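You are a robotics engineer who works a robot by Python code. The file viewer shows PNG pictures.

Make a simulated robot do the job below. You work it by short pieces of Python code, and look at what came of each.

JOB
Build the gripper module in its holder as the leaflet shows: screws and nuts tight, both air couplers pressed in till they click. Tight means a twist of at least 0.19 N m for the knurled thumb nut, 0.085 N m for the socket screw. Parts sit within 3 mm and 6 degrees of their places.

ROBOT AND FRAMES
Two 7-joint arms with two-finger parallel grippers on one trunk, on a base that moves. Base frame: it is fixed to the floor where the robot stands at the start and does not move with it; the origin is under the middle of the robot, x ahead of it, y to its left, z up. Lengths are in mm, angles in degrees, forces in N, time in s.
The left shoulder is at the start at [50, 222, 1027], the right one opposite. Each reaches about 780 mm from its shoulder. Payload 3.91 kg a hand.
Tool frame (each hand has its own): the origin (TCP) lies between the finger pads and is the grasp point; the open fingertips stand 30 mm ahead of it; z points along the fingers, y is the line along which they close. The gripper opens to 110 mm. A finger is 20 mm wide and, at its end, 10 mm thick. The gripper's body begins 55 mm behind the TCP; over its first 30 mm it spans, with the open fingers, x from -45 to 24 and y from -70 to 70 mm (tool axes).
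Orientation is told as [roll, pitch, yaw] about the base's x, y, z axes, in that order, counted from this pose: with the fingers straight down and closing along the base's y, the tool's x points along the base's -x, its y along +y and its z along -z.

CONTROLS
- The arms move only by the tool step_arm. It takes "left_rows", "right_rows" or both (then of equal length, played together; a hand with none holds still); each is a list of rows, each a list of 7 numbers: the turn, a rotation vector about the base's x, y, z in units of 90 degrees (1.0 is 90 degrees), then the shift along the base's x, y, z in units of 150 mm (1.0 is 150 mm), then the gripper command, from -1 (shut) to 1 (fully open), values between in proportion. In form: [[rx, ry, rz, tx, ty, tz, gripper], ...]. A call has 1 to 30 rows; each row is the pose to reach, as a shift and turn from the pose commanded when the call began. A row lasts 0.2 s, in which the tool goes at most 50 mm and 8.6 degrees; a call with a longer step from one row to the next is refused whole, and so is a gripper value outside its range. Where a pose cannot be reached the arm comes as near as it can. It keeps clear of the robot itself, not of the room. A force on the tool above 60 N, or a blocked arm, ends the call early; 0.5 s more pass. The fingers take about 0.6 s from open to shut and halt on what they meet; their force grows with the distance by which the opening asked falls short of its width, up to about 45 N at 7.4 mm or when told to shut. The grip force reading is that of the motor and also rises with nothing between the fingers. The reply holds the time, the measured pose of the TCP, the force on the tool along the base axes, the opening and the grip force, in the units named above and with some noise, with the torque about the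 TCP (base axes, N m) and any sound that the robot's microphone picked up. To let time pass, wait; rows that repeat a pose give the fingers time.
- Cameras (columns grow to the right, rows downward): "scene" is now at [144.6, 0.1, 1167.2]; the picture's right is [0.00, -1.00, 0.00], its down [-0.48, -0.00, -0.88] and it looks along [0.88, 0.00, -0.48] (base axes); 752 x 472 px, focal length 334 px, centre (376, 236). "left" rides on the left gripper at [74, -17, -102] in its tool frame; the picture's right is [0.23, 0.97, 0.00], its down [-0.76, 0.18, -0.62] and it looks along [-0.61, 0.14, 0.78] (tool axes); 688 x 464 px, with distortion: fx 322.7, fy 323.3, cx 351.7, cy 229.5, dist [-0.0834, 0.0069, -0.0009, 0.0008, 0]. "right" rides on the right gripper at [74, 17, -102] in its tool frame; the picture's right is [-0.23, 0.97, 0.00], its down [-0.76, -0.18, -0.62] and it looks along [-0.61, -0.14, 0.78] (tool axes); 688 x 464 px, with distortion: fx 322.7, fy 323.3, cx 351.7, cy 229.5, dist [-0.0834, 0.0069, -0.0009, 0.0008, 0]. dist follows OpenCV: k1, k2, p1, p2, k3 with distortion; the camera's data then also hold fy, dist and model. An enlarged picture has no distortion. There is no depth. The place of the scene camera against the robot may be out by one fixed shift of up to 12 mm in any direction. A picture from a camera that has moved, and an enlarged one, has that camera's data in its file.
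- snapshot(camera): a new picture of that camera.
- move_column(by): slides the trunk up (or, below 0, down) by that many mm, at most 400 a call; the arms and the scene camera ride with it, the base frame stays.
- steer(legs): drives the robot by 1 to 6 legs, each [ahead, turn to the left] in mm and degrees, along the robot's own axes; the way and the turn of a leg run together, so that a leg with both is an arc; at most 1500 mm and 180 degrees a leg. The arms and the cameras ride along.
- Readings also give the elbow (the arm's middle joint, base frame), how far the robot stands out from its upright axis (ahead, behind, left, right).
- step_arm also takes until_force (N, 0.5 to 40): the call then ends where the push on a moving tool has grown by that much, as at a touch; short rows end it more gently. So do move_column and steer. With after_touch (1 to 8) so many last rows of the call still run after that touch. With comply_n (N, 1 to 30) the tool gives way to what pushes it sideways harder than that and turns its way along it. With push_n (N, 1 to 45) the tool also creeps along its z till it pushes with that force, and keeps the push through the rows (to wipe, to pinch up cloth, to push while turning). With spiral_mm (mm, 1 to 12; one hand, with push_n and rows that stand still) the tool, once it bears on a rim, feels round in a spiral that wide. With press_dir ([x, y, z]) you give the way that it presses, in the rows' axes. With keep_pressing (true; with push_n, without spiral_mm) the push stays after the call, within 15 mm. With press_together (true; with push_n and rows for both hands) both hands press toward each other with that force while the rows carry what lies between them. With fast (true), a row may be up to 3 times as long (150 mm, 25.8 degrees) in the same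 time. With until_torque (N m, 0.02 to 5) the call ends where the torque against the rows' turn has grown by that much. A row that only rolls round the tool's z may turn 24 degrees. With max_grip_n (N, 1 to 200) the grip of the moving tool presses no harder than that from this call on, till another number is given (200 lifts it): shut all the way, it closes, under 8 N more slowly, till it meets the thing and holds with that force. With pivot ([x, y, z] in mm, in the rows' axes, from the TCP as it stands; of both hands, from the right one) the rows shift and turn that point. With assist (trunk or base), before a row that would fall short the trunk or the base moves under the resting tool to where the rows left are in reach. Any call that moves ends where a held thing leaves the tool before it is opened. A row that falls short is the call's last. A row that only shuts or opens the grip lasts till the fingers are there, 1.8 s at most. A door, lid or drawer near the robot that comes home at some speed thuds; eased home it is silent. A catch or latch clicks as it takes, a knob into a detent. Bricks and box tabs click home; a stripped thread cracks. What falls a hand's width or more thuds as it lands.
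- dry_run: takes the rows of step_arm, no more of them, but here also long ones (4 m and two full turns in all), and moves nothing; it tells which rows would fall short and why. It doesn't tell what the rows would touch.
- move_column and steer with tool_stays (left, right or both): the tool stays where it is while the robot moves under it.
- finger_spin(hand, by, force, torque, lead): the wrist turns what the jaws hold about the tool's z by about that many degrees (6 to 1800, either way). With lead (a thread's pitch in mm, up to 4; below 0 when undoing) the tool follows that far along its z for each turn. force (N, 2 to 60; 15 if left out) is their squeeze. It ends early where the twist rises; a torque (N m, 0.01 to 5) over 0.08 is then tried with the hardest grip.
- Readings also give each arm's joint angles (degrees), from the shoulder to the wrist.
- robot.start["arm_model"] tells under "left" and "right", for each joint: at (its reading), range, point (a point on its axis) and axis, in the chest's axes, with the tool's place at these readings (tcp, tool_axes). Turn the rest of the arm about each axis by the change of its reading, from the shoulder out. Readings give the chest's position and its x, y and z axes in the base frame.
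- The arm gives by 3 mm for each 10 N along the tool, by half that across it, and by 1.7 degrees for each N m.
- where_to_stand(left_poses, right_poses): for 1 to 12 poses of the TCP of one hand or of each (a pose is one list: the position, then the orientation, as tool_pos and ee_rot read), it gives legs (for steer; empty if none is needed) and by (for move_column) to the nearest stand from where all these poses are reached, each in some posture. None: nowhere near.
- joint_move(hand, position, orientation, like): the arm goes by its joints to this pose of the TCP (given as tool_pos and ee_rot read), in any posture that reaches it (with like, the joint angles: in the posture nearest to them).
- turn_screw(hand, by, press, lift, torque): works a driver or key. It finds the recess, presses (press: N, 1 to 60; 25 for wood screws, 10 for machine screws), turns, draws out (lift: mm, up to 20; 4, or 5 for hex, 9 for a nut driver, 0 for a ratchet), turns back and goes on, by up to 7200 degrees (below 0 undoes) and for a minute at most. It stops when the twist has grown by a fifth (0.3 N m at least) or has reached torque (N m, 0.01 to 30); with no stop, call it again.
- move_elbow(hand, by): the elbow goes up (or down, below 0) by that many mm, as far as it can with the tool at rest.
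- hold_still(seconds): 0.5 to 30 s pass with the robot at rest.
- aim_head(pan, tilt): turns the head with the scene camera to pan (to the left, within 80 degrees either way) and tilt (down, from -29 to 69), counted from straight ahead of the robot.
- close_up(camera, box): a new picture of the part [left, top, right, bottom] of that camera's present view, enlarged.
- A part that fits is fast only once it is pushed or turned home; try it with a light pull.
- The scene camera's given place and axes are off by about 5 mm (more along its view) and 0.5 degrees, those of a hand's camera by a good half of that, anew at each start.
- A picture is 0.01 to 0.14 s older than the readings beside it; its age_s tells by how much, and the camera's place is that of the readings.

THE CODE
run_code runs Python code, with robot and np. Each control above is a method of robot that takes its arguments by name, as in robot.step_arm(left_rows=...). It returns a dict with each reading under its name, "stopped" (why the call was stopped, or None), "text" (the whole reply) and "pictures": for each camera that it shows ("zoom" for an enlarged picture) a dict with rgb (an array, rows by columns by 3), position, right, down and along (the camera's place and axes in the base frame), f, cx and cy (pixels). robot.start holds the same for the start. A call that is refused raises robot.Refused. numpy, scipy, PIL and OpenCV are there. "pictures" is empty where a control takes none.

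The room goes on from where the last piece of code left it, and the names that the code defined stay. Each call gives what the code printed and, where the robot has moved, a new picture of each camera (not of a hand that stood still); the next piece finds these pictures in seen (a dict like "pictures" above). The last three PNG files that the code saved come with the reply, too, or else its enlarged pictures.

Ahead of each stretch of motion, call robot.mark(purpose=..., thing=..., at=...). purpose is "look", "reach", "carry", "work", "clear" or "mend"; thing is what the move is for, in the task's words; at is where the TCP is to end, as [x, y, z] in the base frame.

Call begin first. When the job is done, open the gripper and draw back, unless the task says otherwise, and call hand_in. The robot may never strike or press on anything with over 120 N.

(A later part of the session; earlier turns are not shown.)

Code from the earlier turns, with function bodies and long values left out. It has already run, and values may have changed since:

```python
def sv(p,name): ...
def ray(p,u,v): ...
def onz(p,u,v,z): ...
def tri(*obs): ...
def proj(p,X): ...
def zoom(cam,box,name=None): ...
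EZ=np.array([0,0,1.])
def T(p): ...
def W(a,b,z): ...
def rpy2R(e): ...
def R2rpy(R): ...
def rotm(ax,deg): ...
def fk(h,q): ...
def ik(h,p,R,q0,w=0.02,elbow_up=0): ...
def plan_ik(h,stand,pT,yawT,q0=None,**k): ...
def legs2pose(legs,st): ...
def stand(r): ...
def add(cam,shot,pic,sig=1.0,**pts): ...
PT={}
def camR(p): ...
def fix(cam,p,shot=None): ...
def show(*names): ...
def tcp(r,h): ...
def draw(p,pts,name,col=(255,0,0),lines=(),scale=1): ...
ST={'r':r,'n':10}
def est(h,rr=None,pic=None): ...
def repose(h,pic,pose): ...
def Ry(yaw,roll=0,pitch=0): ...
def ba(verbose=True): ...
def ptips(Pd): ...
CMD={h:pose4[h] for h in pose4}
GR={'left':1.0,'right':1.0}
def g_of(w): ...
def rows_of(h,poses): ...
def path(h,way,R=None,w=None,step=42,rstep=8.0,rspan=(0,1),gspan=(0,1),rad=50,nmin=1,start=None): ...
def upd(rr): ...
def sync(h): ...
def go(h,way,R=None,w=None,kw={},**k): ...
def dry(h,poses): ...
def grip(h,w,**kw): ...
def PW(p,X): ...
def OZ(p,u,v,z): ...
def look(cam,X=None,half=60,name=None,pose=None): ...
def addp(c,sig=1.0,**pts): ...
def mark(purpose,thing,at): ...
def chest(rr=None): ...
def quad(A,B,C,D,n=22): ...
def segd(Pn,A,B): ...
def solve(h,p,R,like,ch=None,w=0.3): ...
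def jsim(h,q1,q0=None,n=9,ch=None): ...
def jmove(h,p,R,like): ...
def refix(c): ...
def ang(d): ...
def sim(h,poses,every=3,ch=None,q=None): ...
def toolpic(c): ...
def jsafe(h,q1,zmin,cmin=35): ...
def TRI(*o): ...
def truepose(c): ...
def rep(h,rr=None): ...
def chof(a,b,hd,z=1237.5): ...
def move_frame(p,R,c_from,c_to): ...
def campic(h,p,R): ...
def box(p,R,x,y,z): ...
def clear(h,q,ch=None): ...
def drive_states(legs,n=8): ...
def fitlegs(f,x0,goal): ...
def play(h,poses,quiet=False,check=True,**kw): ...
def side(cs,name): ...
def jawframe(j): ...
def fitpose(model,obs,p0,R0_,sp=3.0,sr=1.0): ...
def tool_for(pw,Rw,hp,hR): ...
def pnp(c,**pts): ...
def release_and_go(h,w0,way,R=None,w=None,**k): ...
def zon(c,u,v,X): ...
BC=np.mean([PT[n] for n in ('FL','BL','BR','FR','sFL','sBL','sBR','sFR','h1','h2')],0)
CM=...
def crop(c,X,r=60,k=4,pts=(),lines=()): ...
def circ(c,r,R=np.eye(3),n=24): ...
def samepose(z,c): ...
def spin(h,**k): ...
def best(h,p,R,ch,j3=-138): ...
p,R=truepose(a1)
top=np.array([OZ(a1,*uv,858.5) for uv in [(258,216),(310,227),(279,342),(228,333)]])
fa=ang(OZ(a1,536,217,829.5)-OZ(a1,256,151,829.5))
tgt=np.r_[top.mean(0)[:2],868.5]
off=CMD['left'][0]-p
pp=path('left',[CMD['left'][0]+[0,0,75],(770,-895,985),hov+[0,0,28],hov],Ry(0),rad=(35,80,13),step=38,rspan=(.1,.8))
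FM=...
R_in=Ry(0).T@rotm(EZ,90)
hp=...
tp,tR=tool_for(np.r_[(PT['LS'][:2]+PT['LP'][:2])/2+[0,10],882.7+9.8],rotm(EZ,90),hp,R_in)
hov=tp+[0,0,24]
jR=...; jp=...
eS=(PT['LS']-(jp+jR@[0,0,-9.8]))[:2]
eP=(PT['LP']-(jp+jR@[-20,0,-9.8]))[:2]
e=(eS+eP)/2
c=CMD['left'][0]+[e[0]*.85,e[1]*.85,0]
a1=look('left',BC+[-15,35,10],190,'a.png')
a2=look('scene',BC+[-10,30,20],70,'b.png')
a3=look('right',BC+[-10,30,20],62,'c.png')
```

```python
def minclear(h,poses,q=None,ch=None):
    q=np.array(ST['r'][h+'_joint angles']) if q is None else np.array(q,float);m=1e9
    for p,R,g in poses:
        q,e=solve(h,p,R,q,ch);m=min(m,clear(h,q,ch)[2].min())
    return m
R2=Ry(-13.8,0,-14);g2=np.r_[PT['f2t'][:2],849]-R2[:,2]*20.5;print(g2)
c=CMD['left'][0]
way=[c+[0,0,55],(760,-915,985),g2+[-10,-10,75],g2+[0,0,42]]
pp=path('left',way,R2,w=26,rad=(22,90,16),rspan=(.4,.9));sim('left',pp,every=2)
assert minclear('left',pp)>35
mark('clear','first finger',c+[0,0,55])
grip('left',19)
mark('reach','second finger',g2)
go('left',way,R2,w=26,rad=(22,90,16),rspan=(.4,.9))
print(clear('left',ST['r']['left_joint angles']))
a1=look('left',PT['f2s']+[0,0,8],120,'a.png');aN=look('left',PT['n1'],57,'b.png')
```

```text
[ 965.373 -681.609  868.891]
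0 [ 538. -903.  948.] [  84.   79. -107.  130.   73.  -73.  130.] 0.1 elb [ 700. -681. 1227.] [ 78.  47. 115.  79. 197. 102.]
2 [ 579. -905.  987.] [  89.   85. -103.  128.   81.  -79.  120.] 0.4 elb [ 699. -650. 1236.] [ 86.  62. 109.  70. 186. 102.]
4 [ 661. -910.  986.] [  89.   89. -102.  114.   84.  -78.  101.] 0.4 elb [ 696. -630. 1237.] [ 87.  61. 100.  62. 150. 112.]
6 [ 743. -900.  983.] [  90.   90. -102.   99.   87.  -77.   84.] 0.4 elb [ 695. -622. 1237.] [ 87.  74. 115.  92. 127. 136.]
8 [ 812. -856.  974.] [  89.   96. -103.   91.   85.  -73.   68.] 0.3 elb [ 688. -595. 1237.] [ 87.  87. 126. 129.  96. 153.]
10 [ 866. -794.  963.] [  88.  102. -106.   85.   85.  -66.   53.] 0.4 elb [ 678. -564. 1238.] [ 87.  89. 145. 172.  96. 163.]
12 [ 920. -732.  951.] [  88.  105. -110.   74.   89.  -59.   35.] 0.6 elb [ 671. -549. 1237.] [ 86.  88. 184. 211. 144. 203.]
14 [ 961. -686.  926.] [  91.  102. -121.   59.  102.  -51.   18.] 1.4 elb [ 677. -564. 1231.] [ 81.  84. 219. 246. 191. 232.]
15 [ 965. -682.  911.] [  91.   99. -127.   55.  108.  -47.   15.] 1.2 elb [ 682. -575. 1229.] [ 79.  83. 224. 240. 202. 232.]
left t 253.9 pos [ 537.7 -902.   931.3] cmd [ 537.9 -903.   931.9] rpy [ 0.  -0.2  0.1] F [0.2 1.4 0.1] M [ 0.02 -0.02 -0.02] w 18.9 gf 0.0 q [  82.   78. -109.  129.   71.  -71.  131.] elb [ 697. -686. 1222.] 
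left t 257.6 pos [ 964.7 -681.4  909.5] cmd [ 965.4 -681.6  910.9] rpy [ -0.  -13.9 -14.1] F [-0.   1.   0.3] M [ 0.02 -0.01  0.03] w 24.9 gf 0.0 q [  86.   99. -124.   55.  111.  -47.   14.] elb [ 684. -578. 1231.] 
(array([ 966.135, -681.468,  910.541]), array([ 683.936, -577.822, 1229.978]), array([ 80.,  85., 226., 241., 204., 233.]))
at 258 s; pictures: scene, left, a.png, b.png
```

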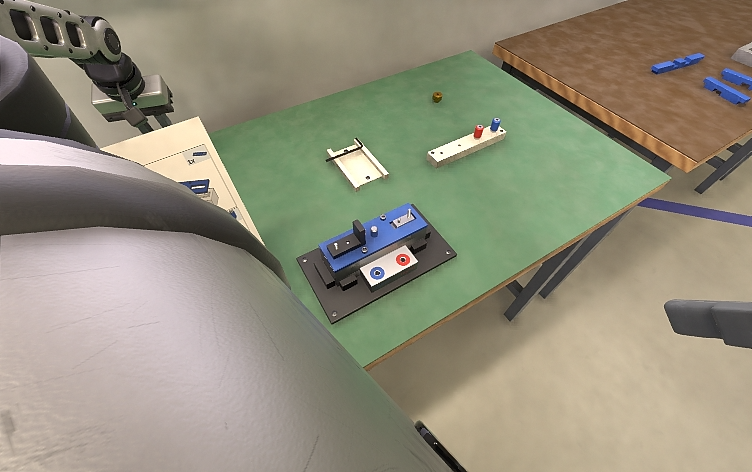

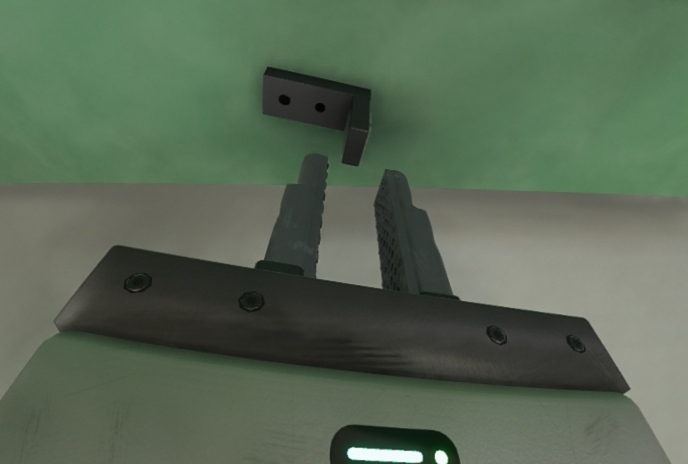

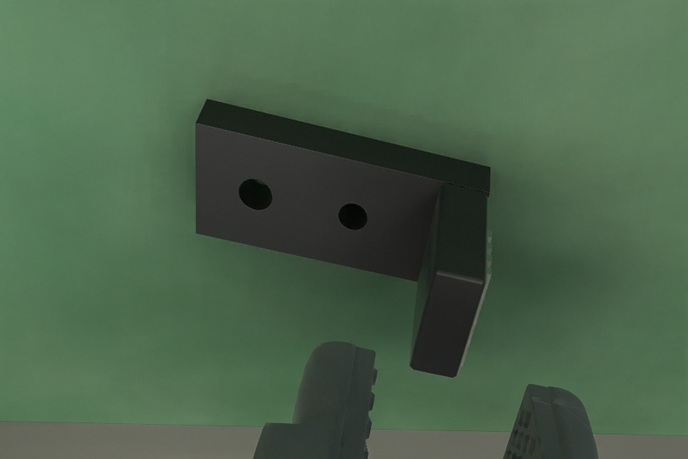

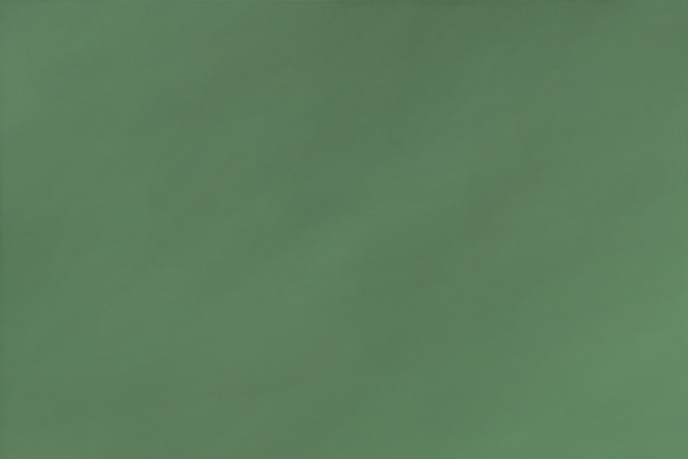

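```python
fp,fR=fitpose(FM,[(a1,dict(B=(255.5,194.5),s=(353,217),oM=(196,122),oP=(195,232),oM0=(207,99),iM0=(490,167),t=(448,324)))],PT['f2B'],rotm(EZ,-103.8),sp=.7,sr=.4)
R2=Ry(ang(fR[:,0])+90,0,-14);tgt=fp+fR@[-41.1,0,19.5]-R2[:,2]*20.5;off=CMD['left'][0]-a1['pose'][0];print(tgt,off,ang(fR[:,0]))
pp=path('left',[tgt+off*.7],R2,w=24,step=24);assert minclear('left',pp)>45
play('left',pp)
grip('left',0);print(clear('left',ST['r']['left_joint angles']))
a1=look('left',PT['f2s']+[0,0,8],130,'a.png')
```

```text
fit rms 0.53 d [-0.01  0.11 -0.2  -0.48 -0.25 -0.02]
[ 965.417 -681.53   868.516] [ 0.014 -0.297  1.091] -103.82
left t 258.9 pos [ 965.5 -680.4  870. ] cmd [ 965.4 -681.7  869.3] rpy [  0.1 -13.9 -14. ] F [-1.  -0.4 -0.3] M [-0.02  0.01 -0.03] w 24.9 gf 0.1 q [  82.   90. -140.   48.  134.  -37.    4.] elb [ 690. -614. 1224.] 
left t 259.4 pos [ 965.4 -680.3  869.9] cmd [ 965.4 -681.7  869.3] rpy [  0.1 -13.9 -14. ] F [-0.1 -0.5  0.2] M [ 0.01  0.03 -0.01] w 9.0 gf 45.4 q [  82.   90. -140.   48.  134.  -37.    4.] elb [ 690. -614. 1224.] 
(array([ 965.459, -680.976,  868.351]), array([ 694.204, -615.029, 1222.79 ]), array([ 74.,  79., 226., 217., 174., 223.]))
at 259 s; pictures: scene, left, a.png
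```

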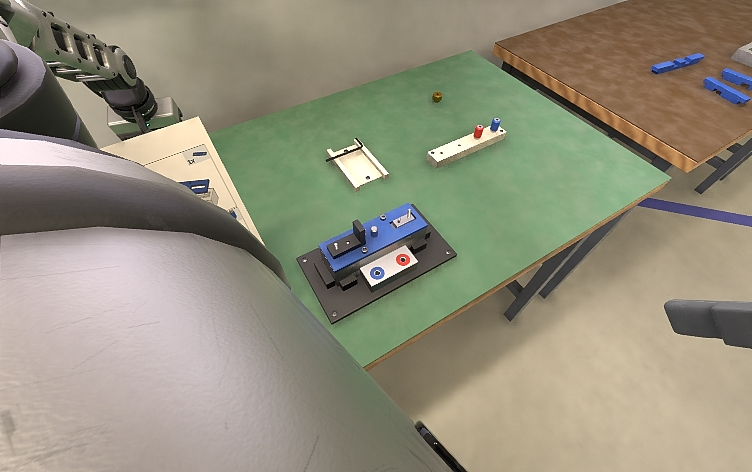

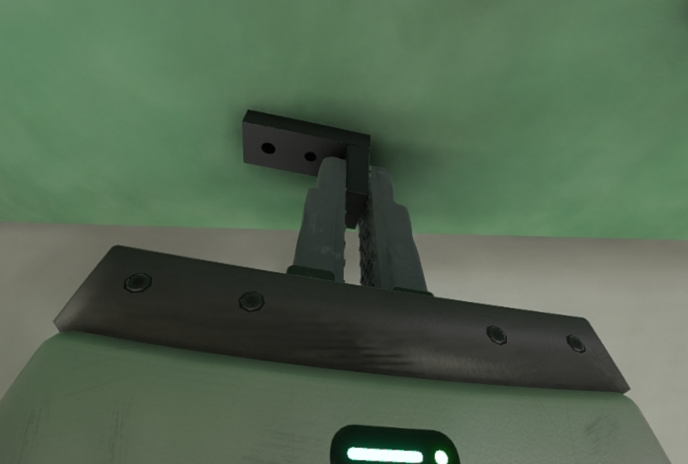

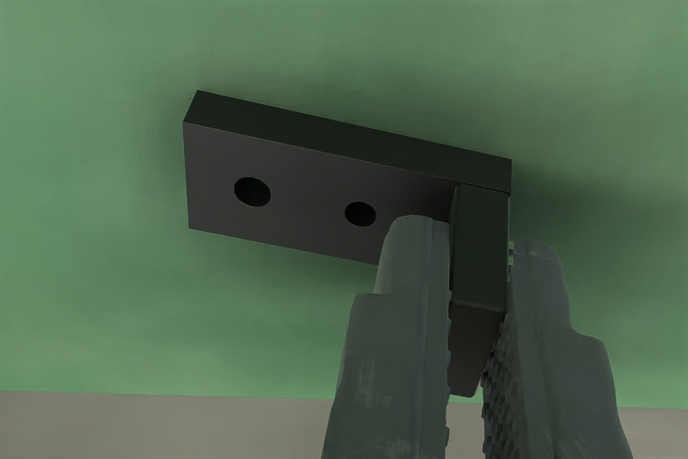

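```python
R_in=Ry(0,0,-14).T@rotm(EZ,-90);p,R=a1['pose']
hp,hR=fitpose(FM,[(toolpic(a1),dict(B=(252.5,192),s=(360.5,214),oM=(182,122),oP=(189,228),oM0=(196,89),iM0=(512,159)))],R.T@(fp-p),R_in,sp=1,sr=.7)
tp,tR=tool_for(np.r_[(PT['RS'][:2]+PT['RP'][:2])/2+[0,-10],882.7+9.8],rotm(EZ,-90),hp,R_in);print(tp,R2rpy(tR))
mark('carry','second finger',tp)
hov=tp+[0,0,24.5]
pp=path('left',[CMD['left'][0]+[0,0,75],(780,-920,990),hov+[0,-5,30],hov],tR,rad=(35,90,14),step=38,rspan=(.1,.8));sim('left',pp,every=3)
assert minclear('left',pp)>40
play('left',pp)
print(clear('left',ST['r']['left_joint angles']))
a1=look('left',BC+[-15,-25,10],190,'a.png');a2=look('scene',BC+[-10,-20,20],70,'b.png');a3=look('right',BC+[-10,-30,20],62,'c.png')
```

```text
fit rms 0.31 d [-0.72  0.87 -1.12  0.1   0.25 -0.41]
[ 529.184 -957.023  930.684] [  0. -14.   0.]
0 [ 965. -682.  883.] [  84.   93. -134.   50.  126.  -40.    8.] 1.7 elb [ 691. -602. 1226.] [ 77.  81. 228. 226. 185. 227.]
3 [ 936. -720.  952.] [  82.  104. -107.   71.   93.  -56.   31.] 1.1 elb [ 674. -553. 1241.] [ 90.  93. 197. 226. 159. 218.]
6 [ 867. -808.  969.] [  82.  102. -100.   89.   79.  -64.   59.] 0.5 elb [ 680. -566. 1242.] [ 90.  90. 135. 168.  95. 172.]
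9 [ 793. -891.  984.] [ 84.  93. -97.  99.  74. -74.  81.] 0.3 elb [ 694. -612. 1236.] [ 86.  73. 118. 114. 114. 154.]
12 [ 690. -935.  988.] [ 84.  84. -97. 113.  71. -82. 106.] 0.4 elb [ 701. -656. 1232.] [ 82.  62. 124.  89. 166. 140.]
15 [ 579. -954.  986.] [ 83.  71. -97. 123.  70. -89. 130.] 0.3 elb [ 698. -722. 1223.] [ 75.  65. 160. 120. 230. 150.]
18 [ 529. -957.  955.] [ 79.  62. -99. 125.  66. -88. 142.] 0.1 elb [ 687. -764. 1207.] [ 59.  54. 177. 138. 252. 156.]
left t 263.6 pos [ 527.  -955.2  954.4] cmd [ 529.2 -957.   955.2] rpy [ -0.1 -13.6  -0. ] F [ 0.6 -0.4 -0.5] M [-0.01  0.03  0.  ] w 9.0 gf 45.1 q [ 74.  63. -94. 125.  65. -90. 141.] elb [ 686. -761. 1196.] 
(array([ 527.529, -955.736,  954.978]), array([ 685.95 , -758.773, 1197.152]), array([ 50.,  45., 176., 137., 251., 156.]))
at 264 s; pictures: scene, left, a.png, b.png, c.png
```

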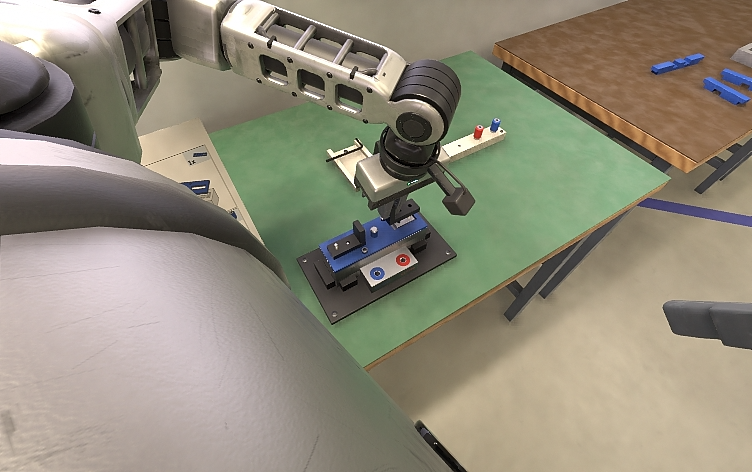

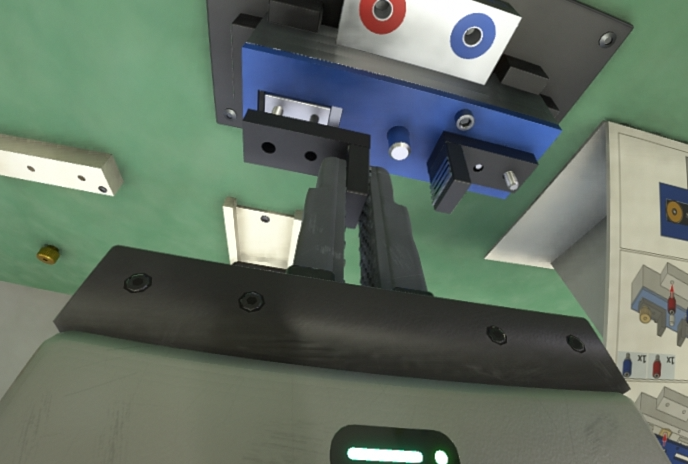

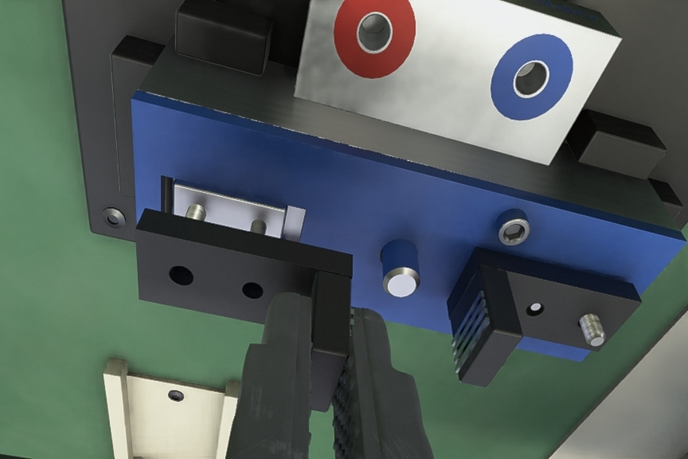

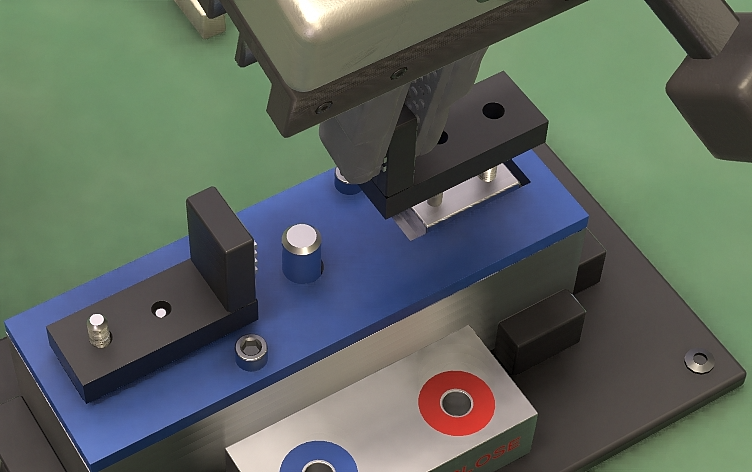

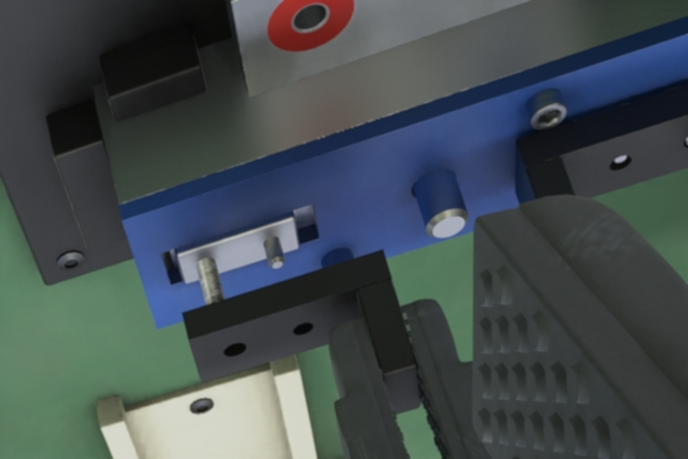

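```python
a1=pnp(a1,pb=(531,78.5),pr=(374.5,33),sc1=(514,232),rod=(401.5,286),vFR=(131,97),vFL=(687,241))
a2=pnp(a2,pr=(457,403),sc1=(251.5,347),rod=(301,235.5),vFL=(88,464),vFR=(589,216),vBL=(4,321))
a3=pnp(a3,pr=(311,17),sc1=(549,117),rod=(448,227),RP=(277,264),vFR=(122,220),vBR=(157,329))
print('LS now',OZ(a2,96,319,PT['LS'][2])-BC,OZ(a1,596,342,PT['LS'][2])-BC)
jp,jR=fitpose(FM,[(a1,dict(B=(181,275),s=(252.5,290),oM=(135,229),oP=(139,299),oM0=(145,208),iM0=(353,254))),(a2,dict(B=(493.5,110.5),oP=(503,70),oM=(548,120),oM0=(545,141),iM0=(385,219))),(a3,dict(B=(235,349.5),s=(303.5,329),oM=(189,339),oP=(201,382),oM0=(182,313),iM0=(383,250)))],np.r_[PT['RS'][:2],916],rotm(EZ,-90))
eS=(PT['RS']-(jp+jR@[0,0,-9.8]))[:2];eP=(PT['RP']-(jp+jR@[-20,0,-9.8]))[:2];e=(eS+eP)/2;print(eS,eP)
assert np.abs(e).max()<3
c=CMD['left'][0]+[e[0]*.85,e[1]*.85,0]
pp=path('left',[c-[0,0,2],c-[0,0,28]],rad=1,step=7);print(minclear('left',pp))
play('left',pp,until_force=6);print(clear('left',ST['r']['left_joint angles']))
a1=look('left',BC+[-15,-25,10],190,'a.png');a2=look('scene',BC+[-10,-20,20],70,'b.png');a3=look('right',BC+[-10,-30,20],62,'c.png')
```

```text
pnp left rms 0.68 [ 0.51  0.58 -0.21 -0.    0.07 -0.03]
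  pnp scene rms 0.87 [ 0.36 -0.02  0.8   0.02 -0.02 -0.04]
  pnp right rms 0.67 [ 0.08  0.06  0.52 -0.01  0.02 -0.02]
LS now [ 0.471 68.681 28.264] [ 0.963 68.822 28.264]
  fit rms 0.41 d [-1.86  2.21  0.4  -0.06  0.37  0.24]
[ 1.926 -2.2  ] [ 1.98  -2.174]
34.0
left t 266.6 pos [ 530.8 -958.   929.8] cmd [ 530.6 -958.3  930.4] rpy [ -0.2 -13.6  -0.1] F [-0.4  0.1 -0.1] M [-0.02 -0.01  0.  ] w 9.0 gf 44.8 q [ 71.  62. -95. 122.  62. -87. 140.] elb [ 683. -762. 1186.] {'stopped': "stopped in row 12 (left hand): the force on the tool changed by as much as was asked; the commanded pose now lies on the row's line, as far along as the tool got"}
(array([ 529.603, -958.62 ,  930.928]), array([ 683.389, -761.316, 1187.57 ]), array([ 40.,  35., 172., 132., 245., 156.]))
at 267 s; pictures: scene, left, a.png, b.png, c.png
```

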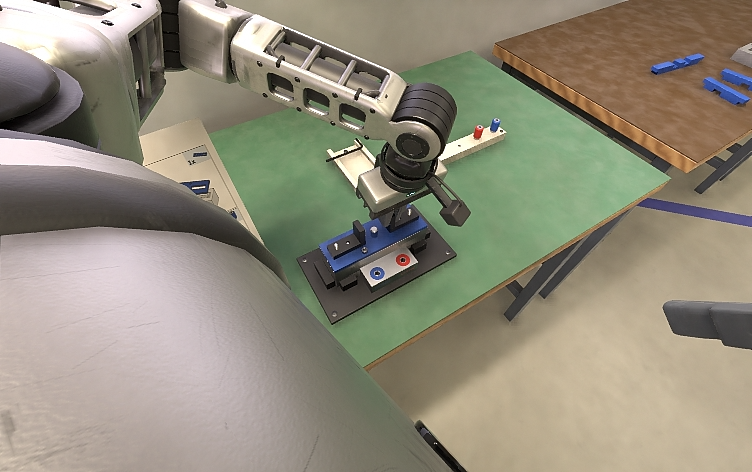

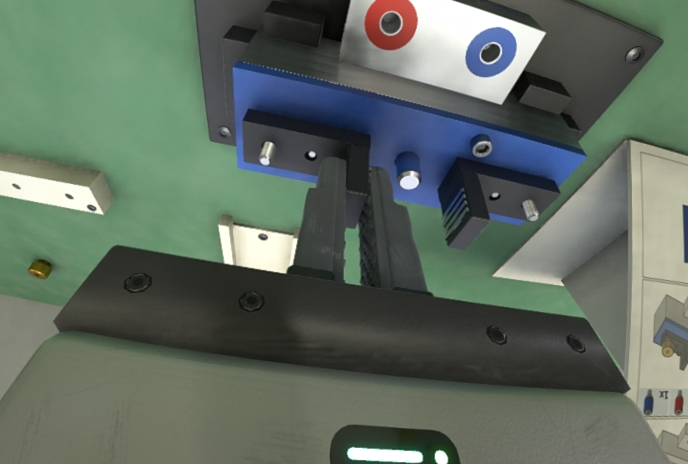

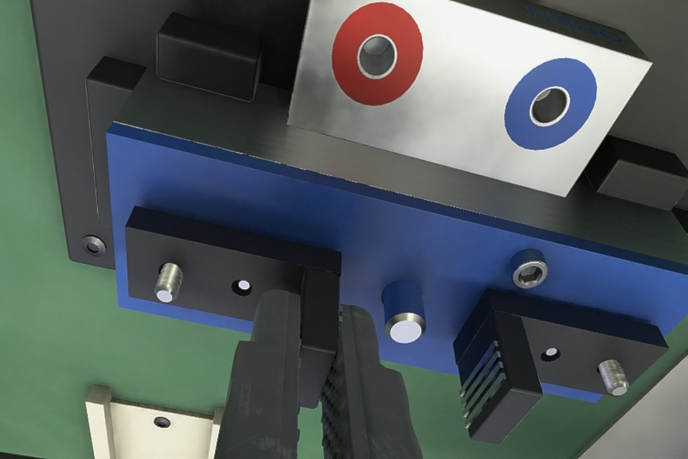

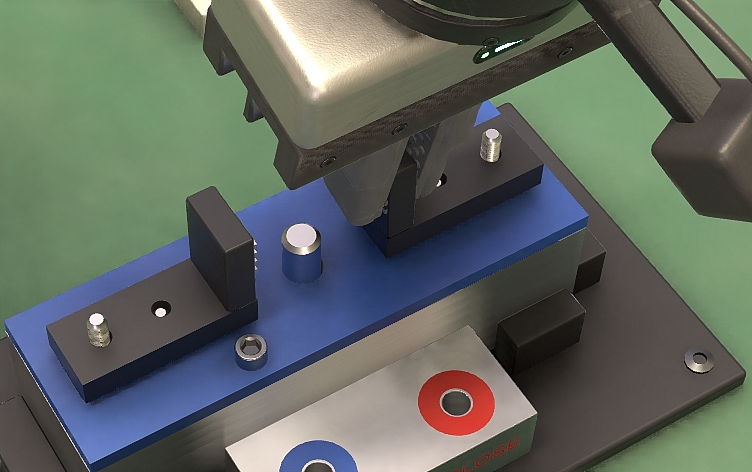

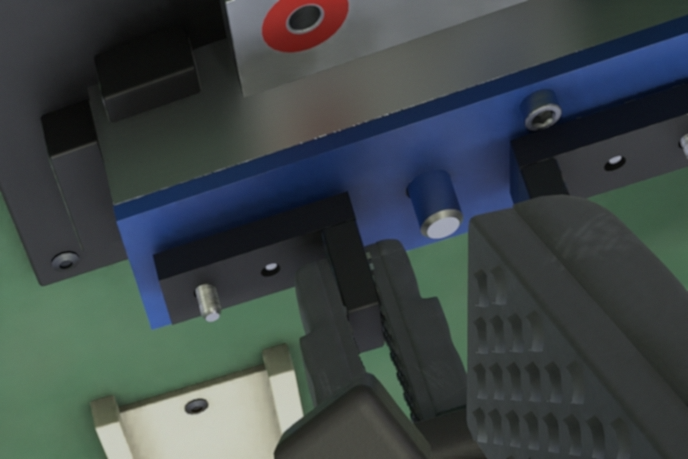

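```python
show('n1','n2');gN=np.r_[PT['n1'][:2],858.5]
c=CMD['left'][0]
way=[c+[0,0,58],(775,-915,990),gN+[-12,-15,85],gN+[0,0,36]]
kw_=dict(R=Ry(0),w=42,rad=(22,90,22),rspan=(.1,.5),gspan=(.15,.7))
pp=path('left',way,**kw_);q=sim('left',pp,every=2);sim('left',path('left',[gN],start=pp[-1][:2]),q=q)
assert minclear('left',pp)>33
mark('clear','second finger',c+[0,0,55])
grip('left',19)
mark('reach','first thumb nut',gN)
go('left',way,**kw_)
print(clear('left',ST['r']['left_joint angles']))
a1=look('left',PT['n1'],75,'a.png');a2=look('scene',BC+[-10,0,15],85,'b.png');a3=look('right',BC+[-10,0,20],75,'c.png')
```

```text
n1 [ 889.9 -544.5  838.8]
n2 [  863.8 -1317.5   840.4]
0 [ 531. -958.  946.] [ 73.  63. -94. 124.  64. -89. 140.] 0.1 elb [ 685. -758. 1193.] [ 46.  41. 175. 135. 248. 157.]
2 [ 566. -952.  989.] [ 78.  70. -90. 125.  70. -91. 132.] 0.3 elb [ 696. -724. 1215.] [ 67.  60. 164. 124. 236. 150.]
4 [ 646. -938.  989.] [ 78.  82. -90. 116.  75. -84. 112.] 0.4 elb [ 700. -666. 1227.] [ 78.  61. 128.  88. 185. 137.]
6 [ 725. -919.  989.] [ 78.  88. -89. 103.  82. -79.  93.] 0.5 elb [ 697. -636. 1234.] [ 84.  70. 120.  91. 147. 140.]
8 [ 785. -865.  983.] [ 77.  95. -91.  94.  89. -76.  75.] 0.4 elb [ 690. -600. 1241.] [ 90.  88. 117. 107. 102. 140.]
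10 [ 811. -789.  974.] [ 76. 105. -94.  93.  93. -72.  64.] 0.2 elb [ 673. -553. 1253.] [100.  94. 113. 126.  62. 130.]
12 [ 834. -711.  963.] [ 76. 113. -99.  90.  96. -68.  51.] 0.3 elb [ 652. -516. 1261.] [109.  94. 136. 151.  76. 136.]
14 [ 856. -634.  953.] [  78.  119. -105.   83.  100.  -65.   37.] 0.4 elb [ 634. -492. 1262.] [111.  91. 162. 179. 103. 149.]
16 [ 879. -560.  935.] [  83.  120. -114.   70.  105.  -64.   21.] 0.7 elb [ 628. -484. 1248.] [ 98.  80. 187. 209. 133. 160.]
18 [ 890. -544.  894.] [  92.  116. -127.   59.  108.  -60.   15.] 0.6 elb [ 640. -499. 1223.] [ 72.  60. 199. 200. 159. 156.]
0 [ 890. -544.  884.] [  95.  115. -130.   58.  109.  -59.   14.] 0.3 elb [ 642. -502. 1218.] [ 67.  55. 200. 193. 164. 154.]
2 [ 890. -544.  858.] [ 102.  114. -140.   54.  111.  -56.   12.] 0.5 elb [ 647. -512. 1202.] [ 51.  41. 184. 178. 154. 149.]
left t 267.2 pos [ 530.8 -958.   929.8] cmd [ 530.6 -958.3  930.4] rpy [ -0.1 -13.6  -0.1] F [ 0.1 -0.4 -0.4] M [ 0.03  0.02 -0.02] w 18.7 gf 0.0 q [ 71.  62. -95. 122.  62. -87. 140.] elb [ 683. -762. 1186.] 
left t 271.4 pos [ 888.6 -543.9  893.3] cmd [ 889.9 -544.5  894.5] rpy [ 0.1 -0.1  0.2] F [-0.1 -0.2 -0.3] M [ 0.01 -0.02  0.  ] w 42.8 gf 0.1 q [  89.  115. -128.   59.  112.  -58.   14.] elb [ 642. -505. 1233.] 
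(array([ 889.829, -542.547,  893.924]), array([ 644.3  , -501.815, 1230.252]), array([ 79.,  66., 200., 199., 160., 156.]))
at 271 s; pictures: scene, left, a.png, b.png, c.png
```

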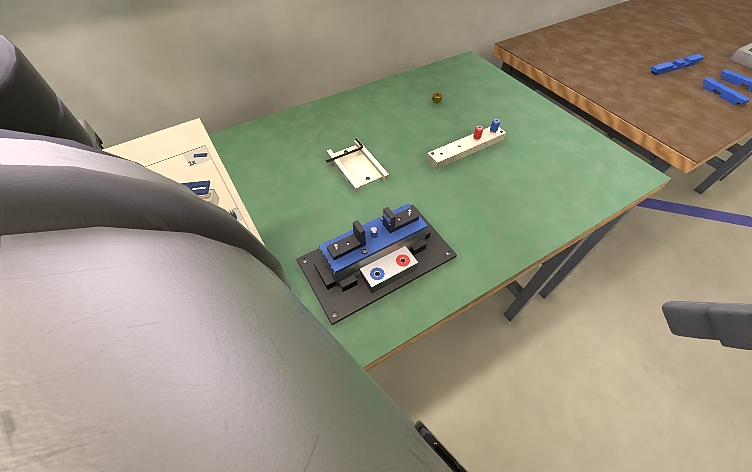

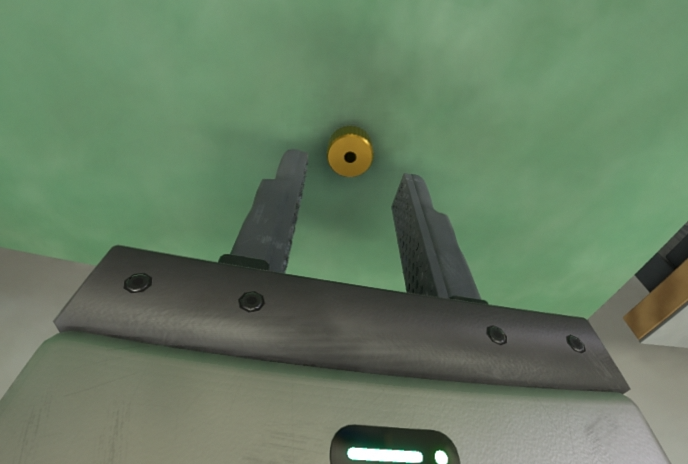

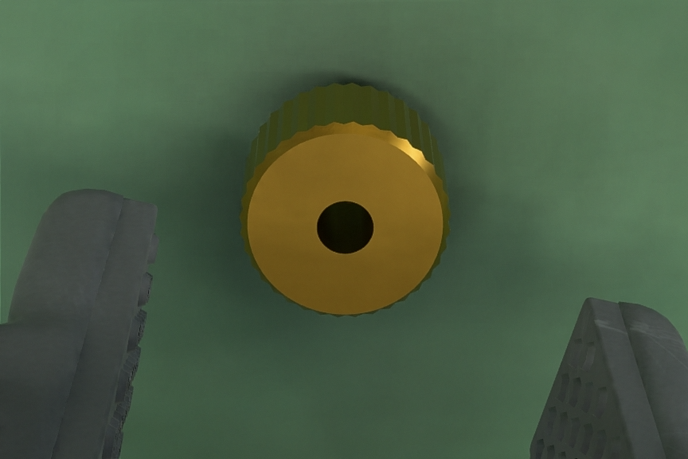

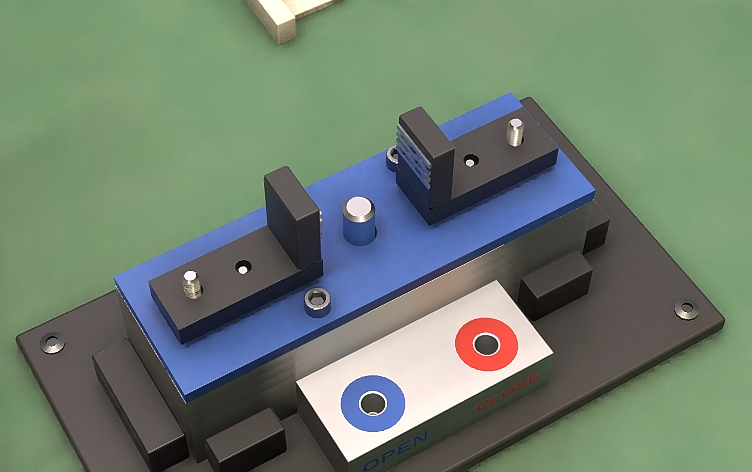

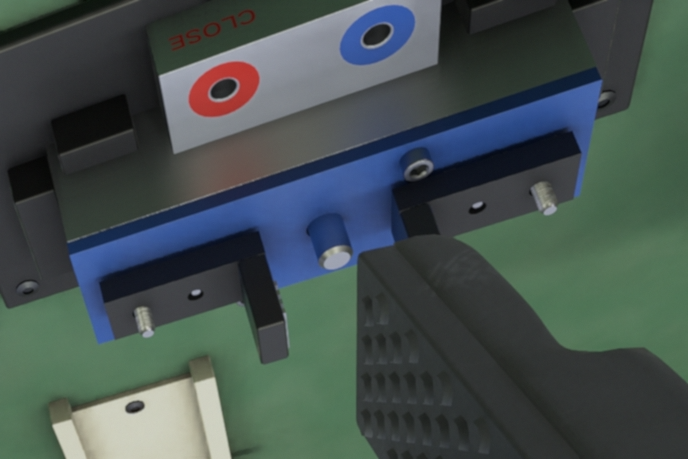

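```python
addp(a1,n1=(345.5,227.5));ba(False);show('n1');a1=refix(a1);p,R=truepose(a1)
X=OZ(a1,345.5,227.5,839.5);off=CMD['left'][0]-p;print(X,p,off,'dia',np.linalg.norm(OZ(a1,240,218,838)-OZ(a1,450,218,838)))
pp=path('left',[X+[0,0,19]+off*.6],Ry(0),w=35,step=24);print(minclear('left',pp));assert minclear('left',pp)>35
play('left',pp)
grip('left',0);print(clear('left',ST['r']['left_joint angles']))
a1=look('left',PT['n1'],75,'a.png');print(PW(toolpic(a1),[0,0,a1['pose'][0][2]-839.5]))
chD=chof(213,-985,22)
pL,RL=move_frame([450,-760,1080],Ry(-10),chD,chest());pR,RR=move_frame([640,-1120,1080],Ry(-40),chD,chest());print(pL,R2rpy(RL),pR,R2rpy(RR))
ppL=path('left',[CMD['left'][0]+[0,0,80],(780,-920,1010),pL],RL,rad=(38,100),rspan=(.3,1));qL=sim('left',ppL,every=2);dry('left',ppL)
ppR=path('right',[pR],RR,w=42);qR=sim('right',ppR,every=4);dry('right',ppR)
legsD=fitlegs(lambda x:[[0,x[0]],[x[1],0],[92,x[2]]],[-20,300,110],(213,-985,23));print(legsD)
print([(np.round(s).tolist(),float(clear('left',qL,chof(*s))[2].min())) for s in drive_states(legsD,6)])
```

```text
rms 0.5 []
n1 [ 889.8 -544.5  838.7]
[ 889.351 -544.557  839.5  ] [ 889.434 -543.698  893.74 ] [ 0.498 -0.792  0.76 ] dia 24.857450006146966
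48.0
left t 272.7 pos [ 889.1 -544.6  858.7] cmd [ 889.6 -545.   859. ] rpy [ 0.1 -0.1  0.2] F [-0.8 -0.3 -0.3] M [-0.01  0.   -0.01] w 33.5 gf 0.1 q [  99.  112. -141.   54.  115.  -54.   12.] elb [ 650. -518. 1210.] 
left t 273.3 pos [ 889.1 -544.6  858.7] cmd [ 889.6 -545.   859. ] rpy [ 0.1 -0.1  0.2] F [-0.7  0.   0.3] M [ 0.04 -0.01  0.02] w 23.8 gf 44.9 q [  99.  112. -141.   54.  115.  -54.   12.] elb [ 650. -518. 1210.] 
(array([ 889.906, -544.502,  859.203]), array([ 651.885, -515.718, 1210.193]), array([ 60.,  49., 184., 179., 154., 150.]))
[341.752 229.773]
[ 364.694 -948.001 1083.7  ] [   0.       0.    -108.041] [  -18.354 -1085.782  1083.7  ] [   0.       0.    -138.041]
0 [ 890. -545.  875.] [  95.  113. -135.   56.  114.  -56.   13.] 0.6 elb [ 649. -510. 1219.] [ 68.  56. 194. 188. 167. 152.]
2 [ 885. -562.  939.] [  82.  119. -114.   68.  107.  -64.   20.] 0.8 elb [ 634. -489. 1251.] [100.  85. 194. 214. 138. 167.]
4 [ 862. -638.  957.] [  77.  117. -105.   81.  101.  -66.   37.] 0.5 elb [ 639. -497. 1262.] [111.  95. 168. 184. 109. 156.]
6 [ 840. -716.  971.] [ 76. 112. -98.  89.  96. -69.  51.] 0.3 elb [ 654. -518. 1261.] [109.  99. 142. 155.  81. 146.]
8 [ 817. -793.  986.] [ 77. 104. -93.  92.  93. -74.  51.] 0.1 elb [ 674. -554. 1252.] [100. 100. 120. 131.  58. 140.]
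10 [ 789. -867. 1001.] [ 79.  95. -90.  93.  90. -80.  47.] 0.1 elb [ 691. -601. 1242.] [ 91.  98. 124. 131.  73. 140.]
12 [ 729. -917. 1018.] [ 82.  89. -88. 100.  89. -84.  46.] 0.1 elb [ 698. -632. 1238.] [ 88.  90. 125. 121.  91. 136.]
14 [ 649. -929. 1033.] [ 83.  86. -86. 114.  88. -87.  48.] 0.2 elb [ 699. -645. 1238.] [ 87.  87. 123. 106. 109. 128.]
16 [ 569. -934. 1047.] [ 85.  80. -85. 125.  89. -90.  50.] 0.2 elb [ 701. -677. 1236.] [ 86.  91. 151. 125. 149. 138.]
18 [ 489. -940. 1062.] [ 87.  68. -84. 132.  91. -93.  54.] 0.2 elb [ 695. -737. 1236.] [ 86.  93. 204. 175. 200. 178.]
20 [ 409. -945. 1076.] [ 89.  52. -83. 133.  94. -95.  57.] 0.2 elb [ 667. -816. 1241.] [ 95. 104. 267. 240. 256. 234.]
22 [ 365. -948. 1084.] [ 91.  42. -83. 132.  95. -95.  58.] 0.1 elb [ 638. -860. 1246.] [117. 128. 305. 281. 288. 270.]
every row is in reach
0 [  192. -1032.  1146.] [  90.   47.  -73.  132.  -89.   77. -153.] 0.2 elb [ -174. -1044.  1248.] [623. 589. 532. 497. 581. 464.]
4 [  139. -1046.  1131.] [  91.   55.  -75.  136.  -91.   82. -126.] 0.2 elb [ -208. -1022.  1249.] [623. 610. 563. 520. 582. 508.]
8 [   86. -1059.  1115.] [  90.   61.  -77.  136.  -91.   88. -103.] 0.2 elb [-235. -999. 1247.] [623. 633. 595. 555. 580. 551.]
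12 [   33. -1073.  1099.] [ 90.  68. -79. 132. -89.  93. -83.] 0.1 elb [-257. -976. 1244.] [623. 663. 631. 604. 589. 592.]
16 [  -18. -1086.  1084.] [ 88.  73. -81. 125. -86.  96. -65.] 0.1 elb [-273. -954. 1241.] [623. 703. 672. 664. 620. 633.]
every row is in reach
[[0.0, -18.9], [258.1, 0.0], [92.0, 117.9]]
[([173.0, -683.0, -79.0], 127.0), ([173.0, -683.0, -82.0], 142.0), ([173.0, -683.0, -85.0], 157.0), ([173.0, -683.0, -89.0], 172.0), ([173.0, -683.0, -92.0], 188.0), ([173.0, -683.0, -95.0], 203.0), ([169.0, -726.0, -95.0], 225.0), ([166.0, -769.0, -95.0], 248.0), ([162.0, -811.0, -95.0], 271.0), ([158.0, -854.0, -95.0], 295.0), ([155.0, -897.0, -95.0], 320.0), ([151.0, -940.0, -95.0], 347.0), ([152.0, -955.0, -75.0], 287.0), ([159.0, -969.0, -56.0], 192.0), ([169.0, -980.0, -36.0], 101.0), ([183.0, -987.0, -16.0], 112.0), ([198.0, -989.0, 3.0], 118.0), ([213.0, -985.0, 23.0], 136.0)]
at 273 s; pictures: scene, left, a.png
```

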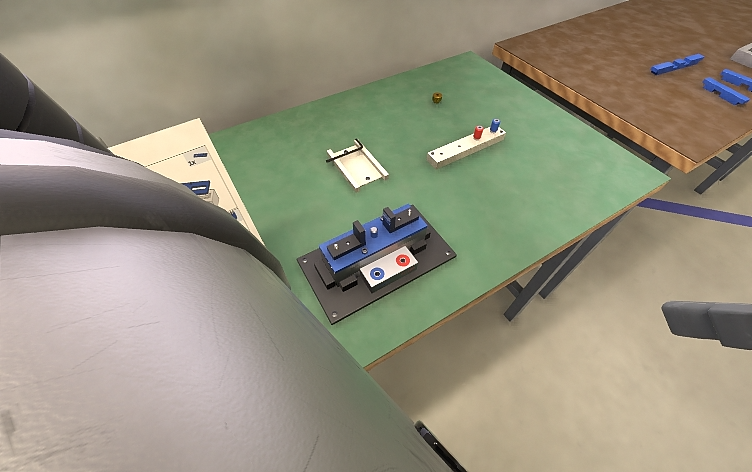

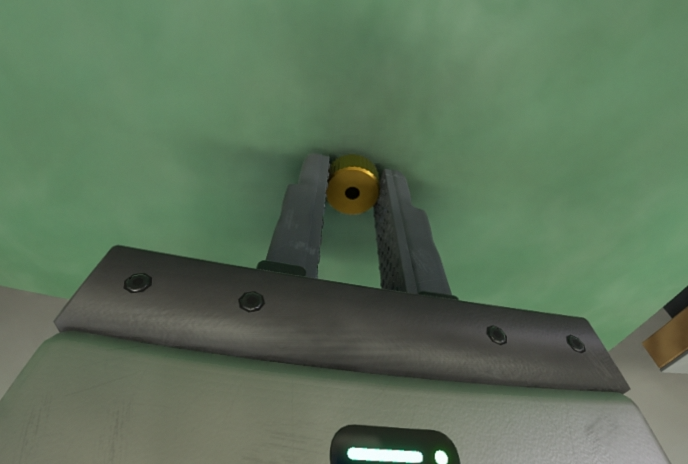

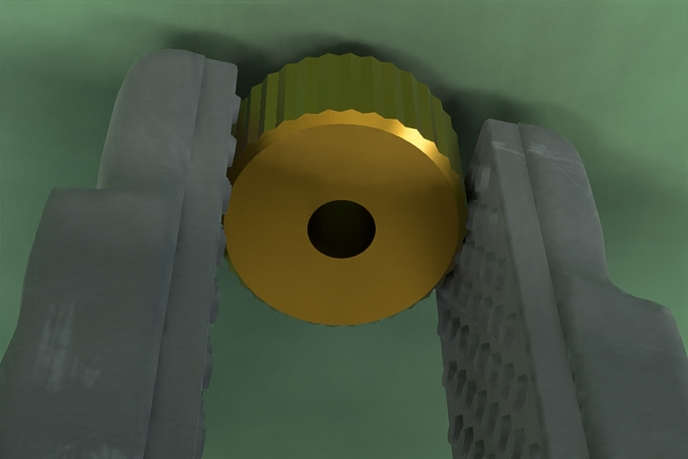

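```python
def play2(pl,pr,**kw):
    n=max(len(pl),len(pr));pl=pl+[pl[-1]]*(n-len(pl));pr=pr+[pr[-1]]*(n-len(pr));assert n<=30
    a=dict(left_rows=rows_of('left',pl),right_rows=rows_of('right',pr));t=robot.dry_run(**a)['text']
    if 'every row is in reach' not in t: raise RuntimeError(t)
    rr=upd(robot.step_arm(**a,**kw))
    for h,pp in (('left',pl),('right',pr)):
        GR[h]=pp[-1][2];CMD[h]=(np.array(pp[-1][0]),pp[-1][1])
        if rr['stopped'] or 'out of reach' in rr['text']: sync(h)
        rep(h)
    if rr['stopped'] or 'out of reach' in rr['text']: raise RuntimeError('stopped')
NZ=a1['pose'][0][2]-839.5;print('nut top in tool',OZ(toolpic(a1),341.5,229.5,NZ))
hov=PT['LS']+[0,0,NZ+20+9]
mark('carry','first thumb nut',hov-[0,0,10])
play2(ppL,ppR)
r=upd(robot.steer(legs=legsD));print(stand(r),r['stopped']);sync('left');sync('right');assert not r['stopped']
r=upd(robot.aim_head(pan=-30,tilt=58))
pp=path('left',[hov+[0,0,50],hov],Ry(0),rad=30,step=36);sim('left',pp,every=2);assert minclear('left',pp)>35
play('left',pp)
a1=look('left',BC+[-15,40,10],190,'a.png');a2=look('scene',BC+[-10,30,20],75,'b.png');a3=look('right',None,name='c.png')
```

```text
nut top in tool [ 0.025 -0.031 19.229]
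left t 278.3 pos [ 362.1 -948.4 1084. ] cmd [ 364.7 -948.  1083.7] rpy [   0.3   -0.1 -108. ] F [-0.4  0.  -1.3] M [ 0.    0.   -0.01] w 23.8 gf 45.0 q [ 88.  41. -79. 132.  94. -98.  59.] elb [ 636. -863. 1236.] 
right t 278.3 pos [  -17.7 -1084.4  1083.5] cmd [  -18.4 -1085.8  1083.7] rpy [  -0.2    0.  -137.8] F [0.3 0.1 0.9] M [-0.02  0.02 -0.01] w 42.3 gf 0.1 q [ 87.  72. -79. 126. -86.  97. -65.] elb [-274. -956. 1239.] 
(array([ 210. , -979.4]), 24.7) None
0 [ 448. -754. 1078.] [ 87.  39. -80. 131.  93. -98.  60.] 0.1 elb [ 315. -501. 1230.] [298. 219. 177. 170. 275. 134.]
2 [ 474. -786. 1055.] [ 85.  31. -84. 125.  88. -96.  64.] 0.2 elb [ 352. -526. 1217.] [261. 185. 145. 138. 243. 102.]
4 [ 510. -830. 1023.] [ 82.  20. -87. 115.  83. -93.  67.] 0.2 elb [ 392. -567. 1200.] [219. 148. 111.  95. 208.  74.]
6 [ 535. -861.  981.] [ 78.  12. -91. 105.  78. -89.  68.] 0.2 elb [ 412. -600. 1178.] [192. 117.  93.  66. 185.  69.]
8 [ 536. -861.  950.] [ 75.  12. -94. 103.  74. -87.  68.] 0.0 elb [ 410. -603. 1162.] [188. 106.  83.  54. 173.  63.]
left t 290.2 pos [ 534.  -861.5  949.2] cmd [ 535.7 -861.4  950.2] rpy [ 0.2 -0.1 -0. ] F [0.4 0.3 0.5] M [0.01 0.02 0.02] w 23.8 gf 45.3 q [ 75.  12. -94. 103.  74. -87.  68.] elb [ 408. -604. 1161.]
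at 290 s; pictures: scene, right, left, a.png, b.png, c.png
```

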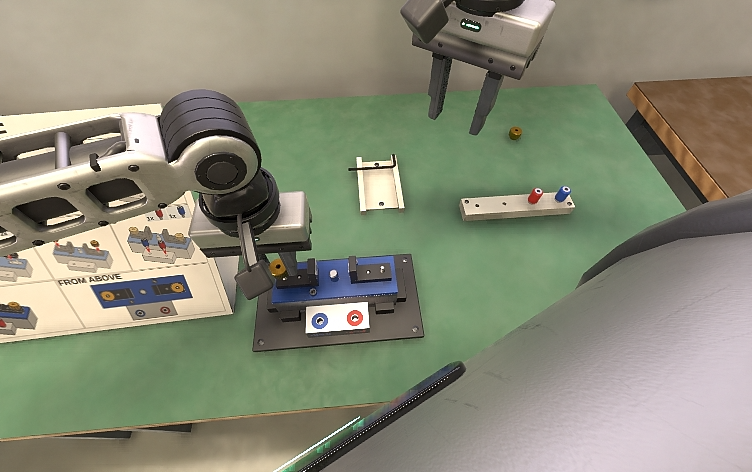

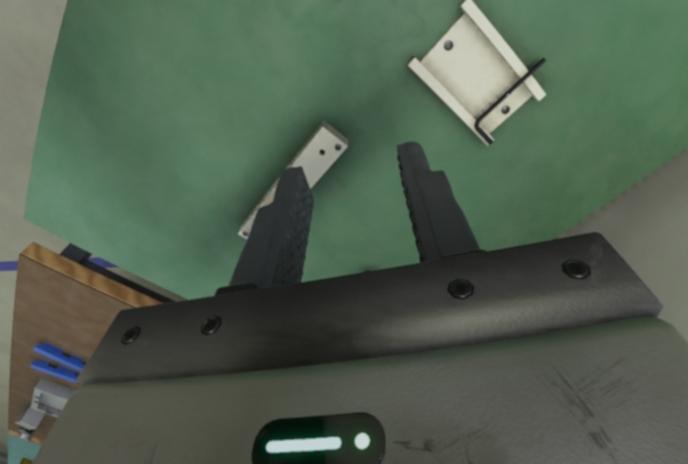

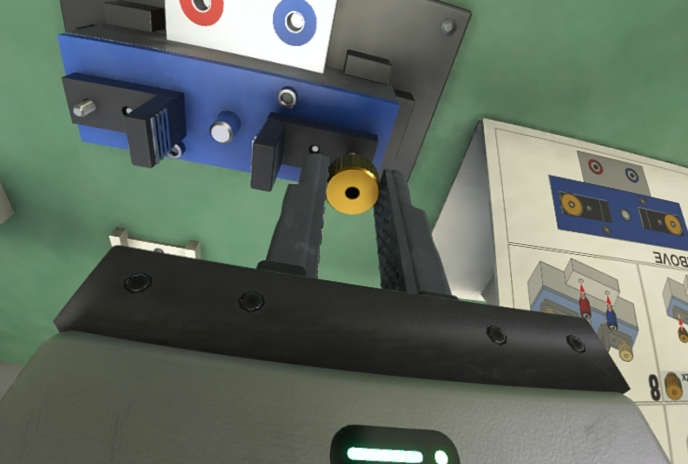

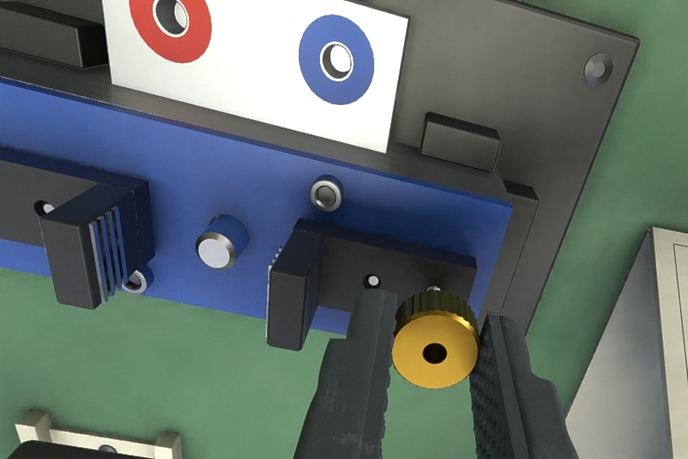

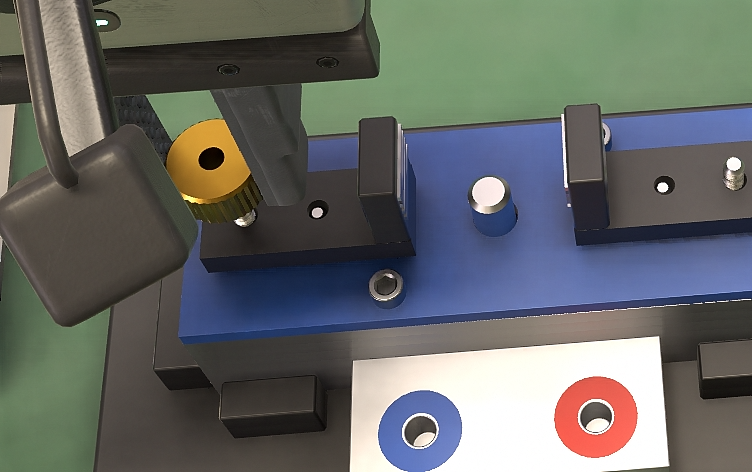

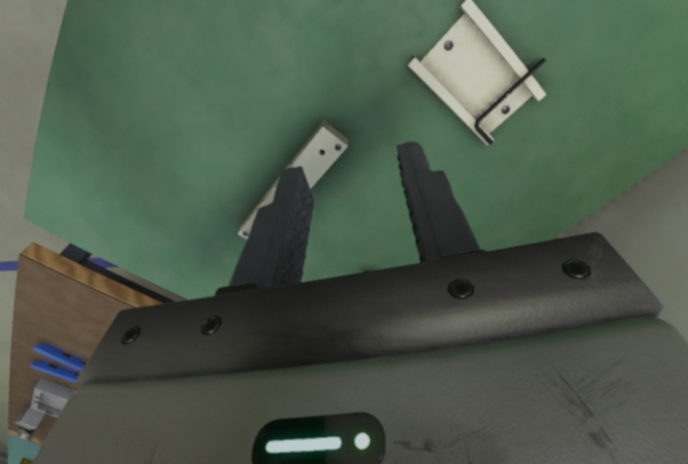

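```python
a1=pnp(a1,pb=(336,60.5),pr=(171,16),sc1=(326,196),rod=(213,252),vFL=(511,206))
a2=pnp(a2,pb=(420.5,430),pr=(596,416),sc1=(386.5,284),rod=(488.5,191),vFL=(178,335))
p,R=truepose(a1);print(p,R2rpy(R),'LP',TRI((a1,374,281),(a2,317,212.5)),PT['LP'],'nut',TRI((a1,434.5,353),(a2,211,159)),p+R@[0,0,NZ])
print('RS',OZ(a2,734,163,PT['RS'][2]),PT['RS'])
e=PT['LS']-(p+R@[0,0,NZ+20]);print(e)
assert np.abs(e[:2]).max()<3
c=CMD['left'][0]+[e[0]*.85,e[1]*.85,0]
go('left',[c-[0,0,3],c-[0,0,18]],rad=1,step=6,kw=dict(until_force=4))
a1=look('left',BC+[-15,40,10],190,'a.png');a2=look('scene',BC+[-10,30,20],75,'b.png')
```

```text
pnp left rms 0.79 [ 0.67  0.48 -1.1   0.03  0.02 -0.03]
  pnp scene rms 0.79 [-0.66 -0.33 -0.48  0.   -0.11 -0.13]
[ 534.085 -861.304  950.107] [ 0.154 -0.038 -0.014] LP (array([ 536.1, -880.8,  889.4]), [0.4, 0.4]) [ 535.357 -881.439  890.529] nut (array([ 532.6, -861.8,  932.6]), [0.3, 0.3]) [ 534.098 -861.253  930.878]
RS [ 535.274 -998.527  901.942] [ 535.068 -998.205  901.942]
[ 1.593 -0.246 -8.953]
left t 292.8 pos [ 535.1 -860.1  935.4] cmd [ 535.7 -860.8  935.4] rpy [ 0.2 -0.1 -0. ] F [-0.7 -0.2 -0.2] M [0.03 0.01 0.  ] w 23.8 gf 45.0 q [ 74.  11. -95. 102.  73. -85.  67.] elb [ 407. -604. 1155.] {'stopped': "stopped in row 10 (left hand): the force on the tool changed by as much as was asked; the commanded pose now lies on the row's line, as far along as the tool got"}
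at 293 s; pictures: scene, left, a.png, b.png
```

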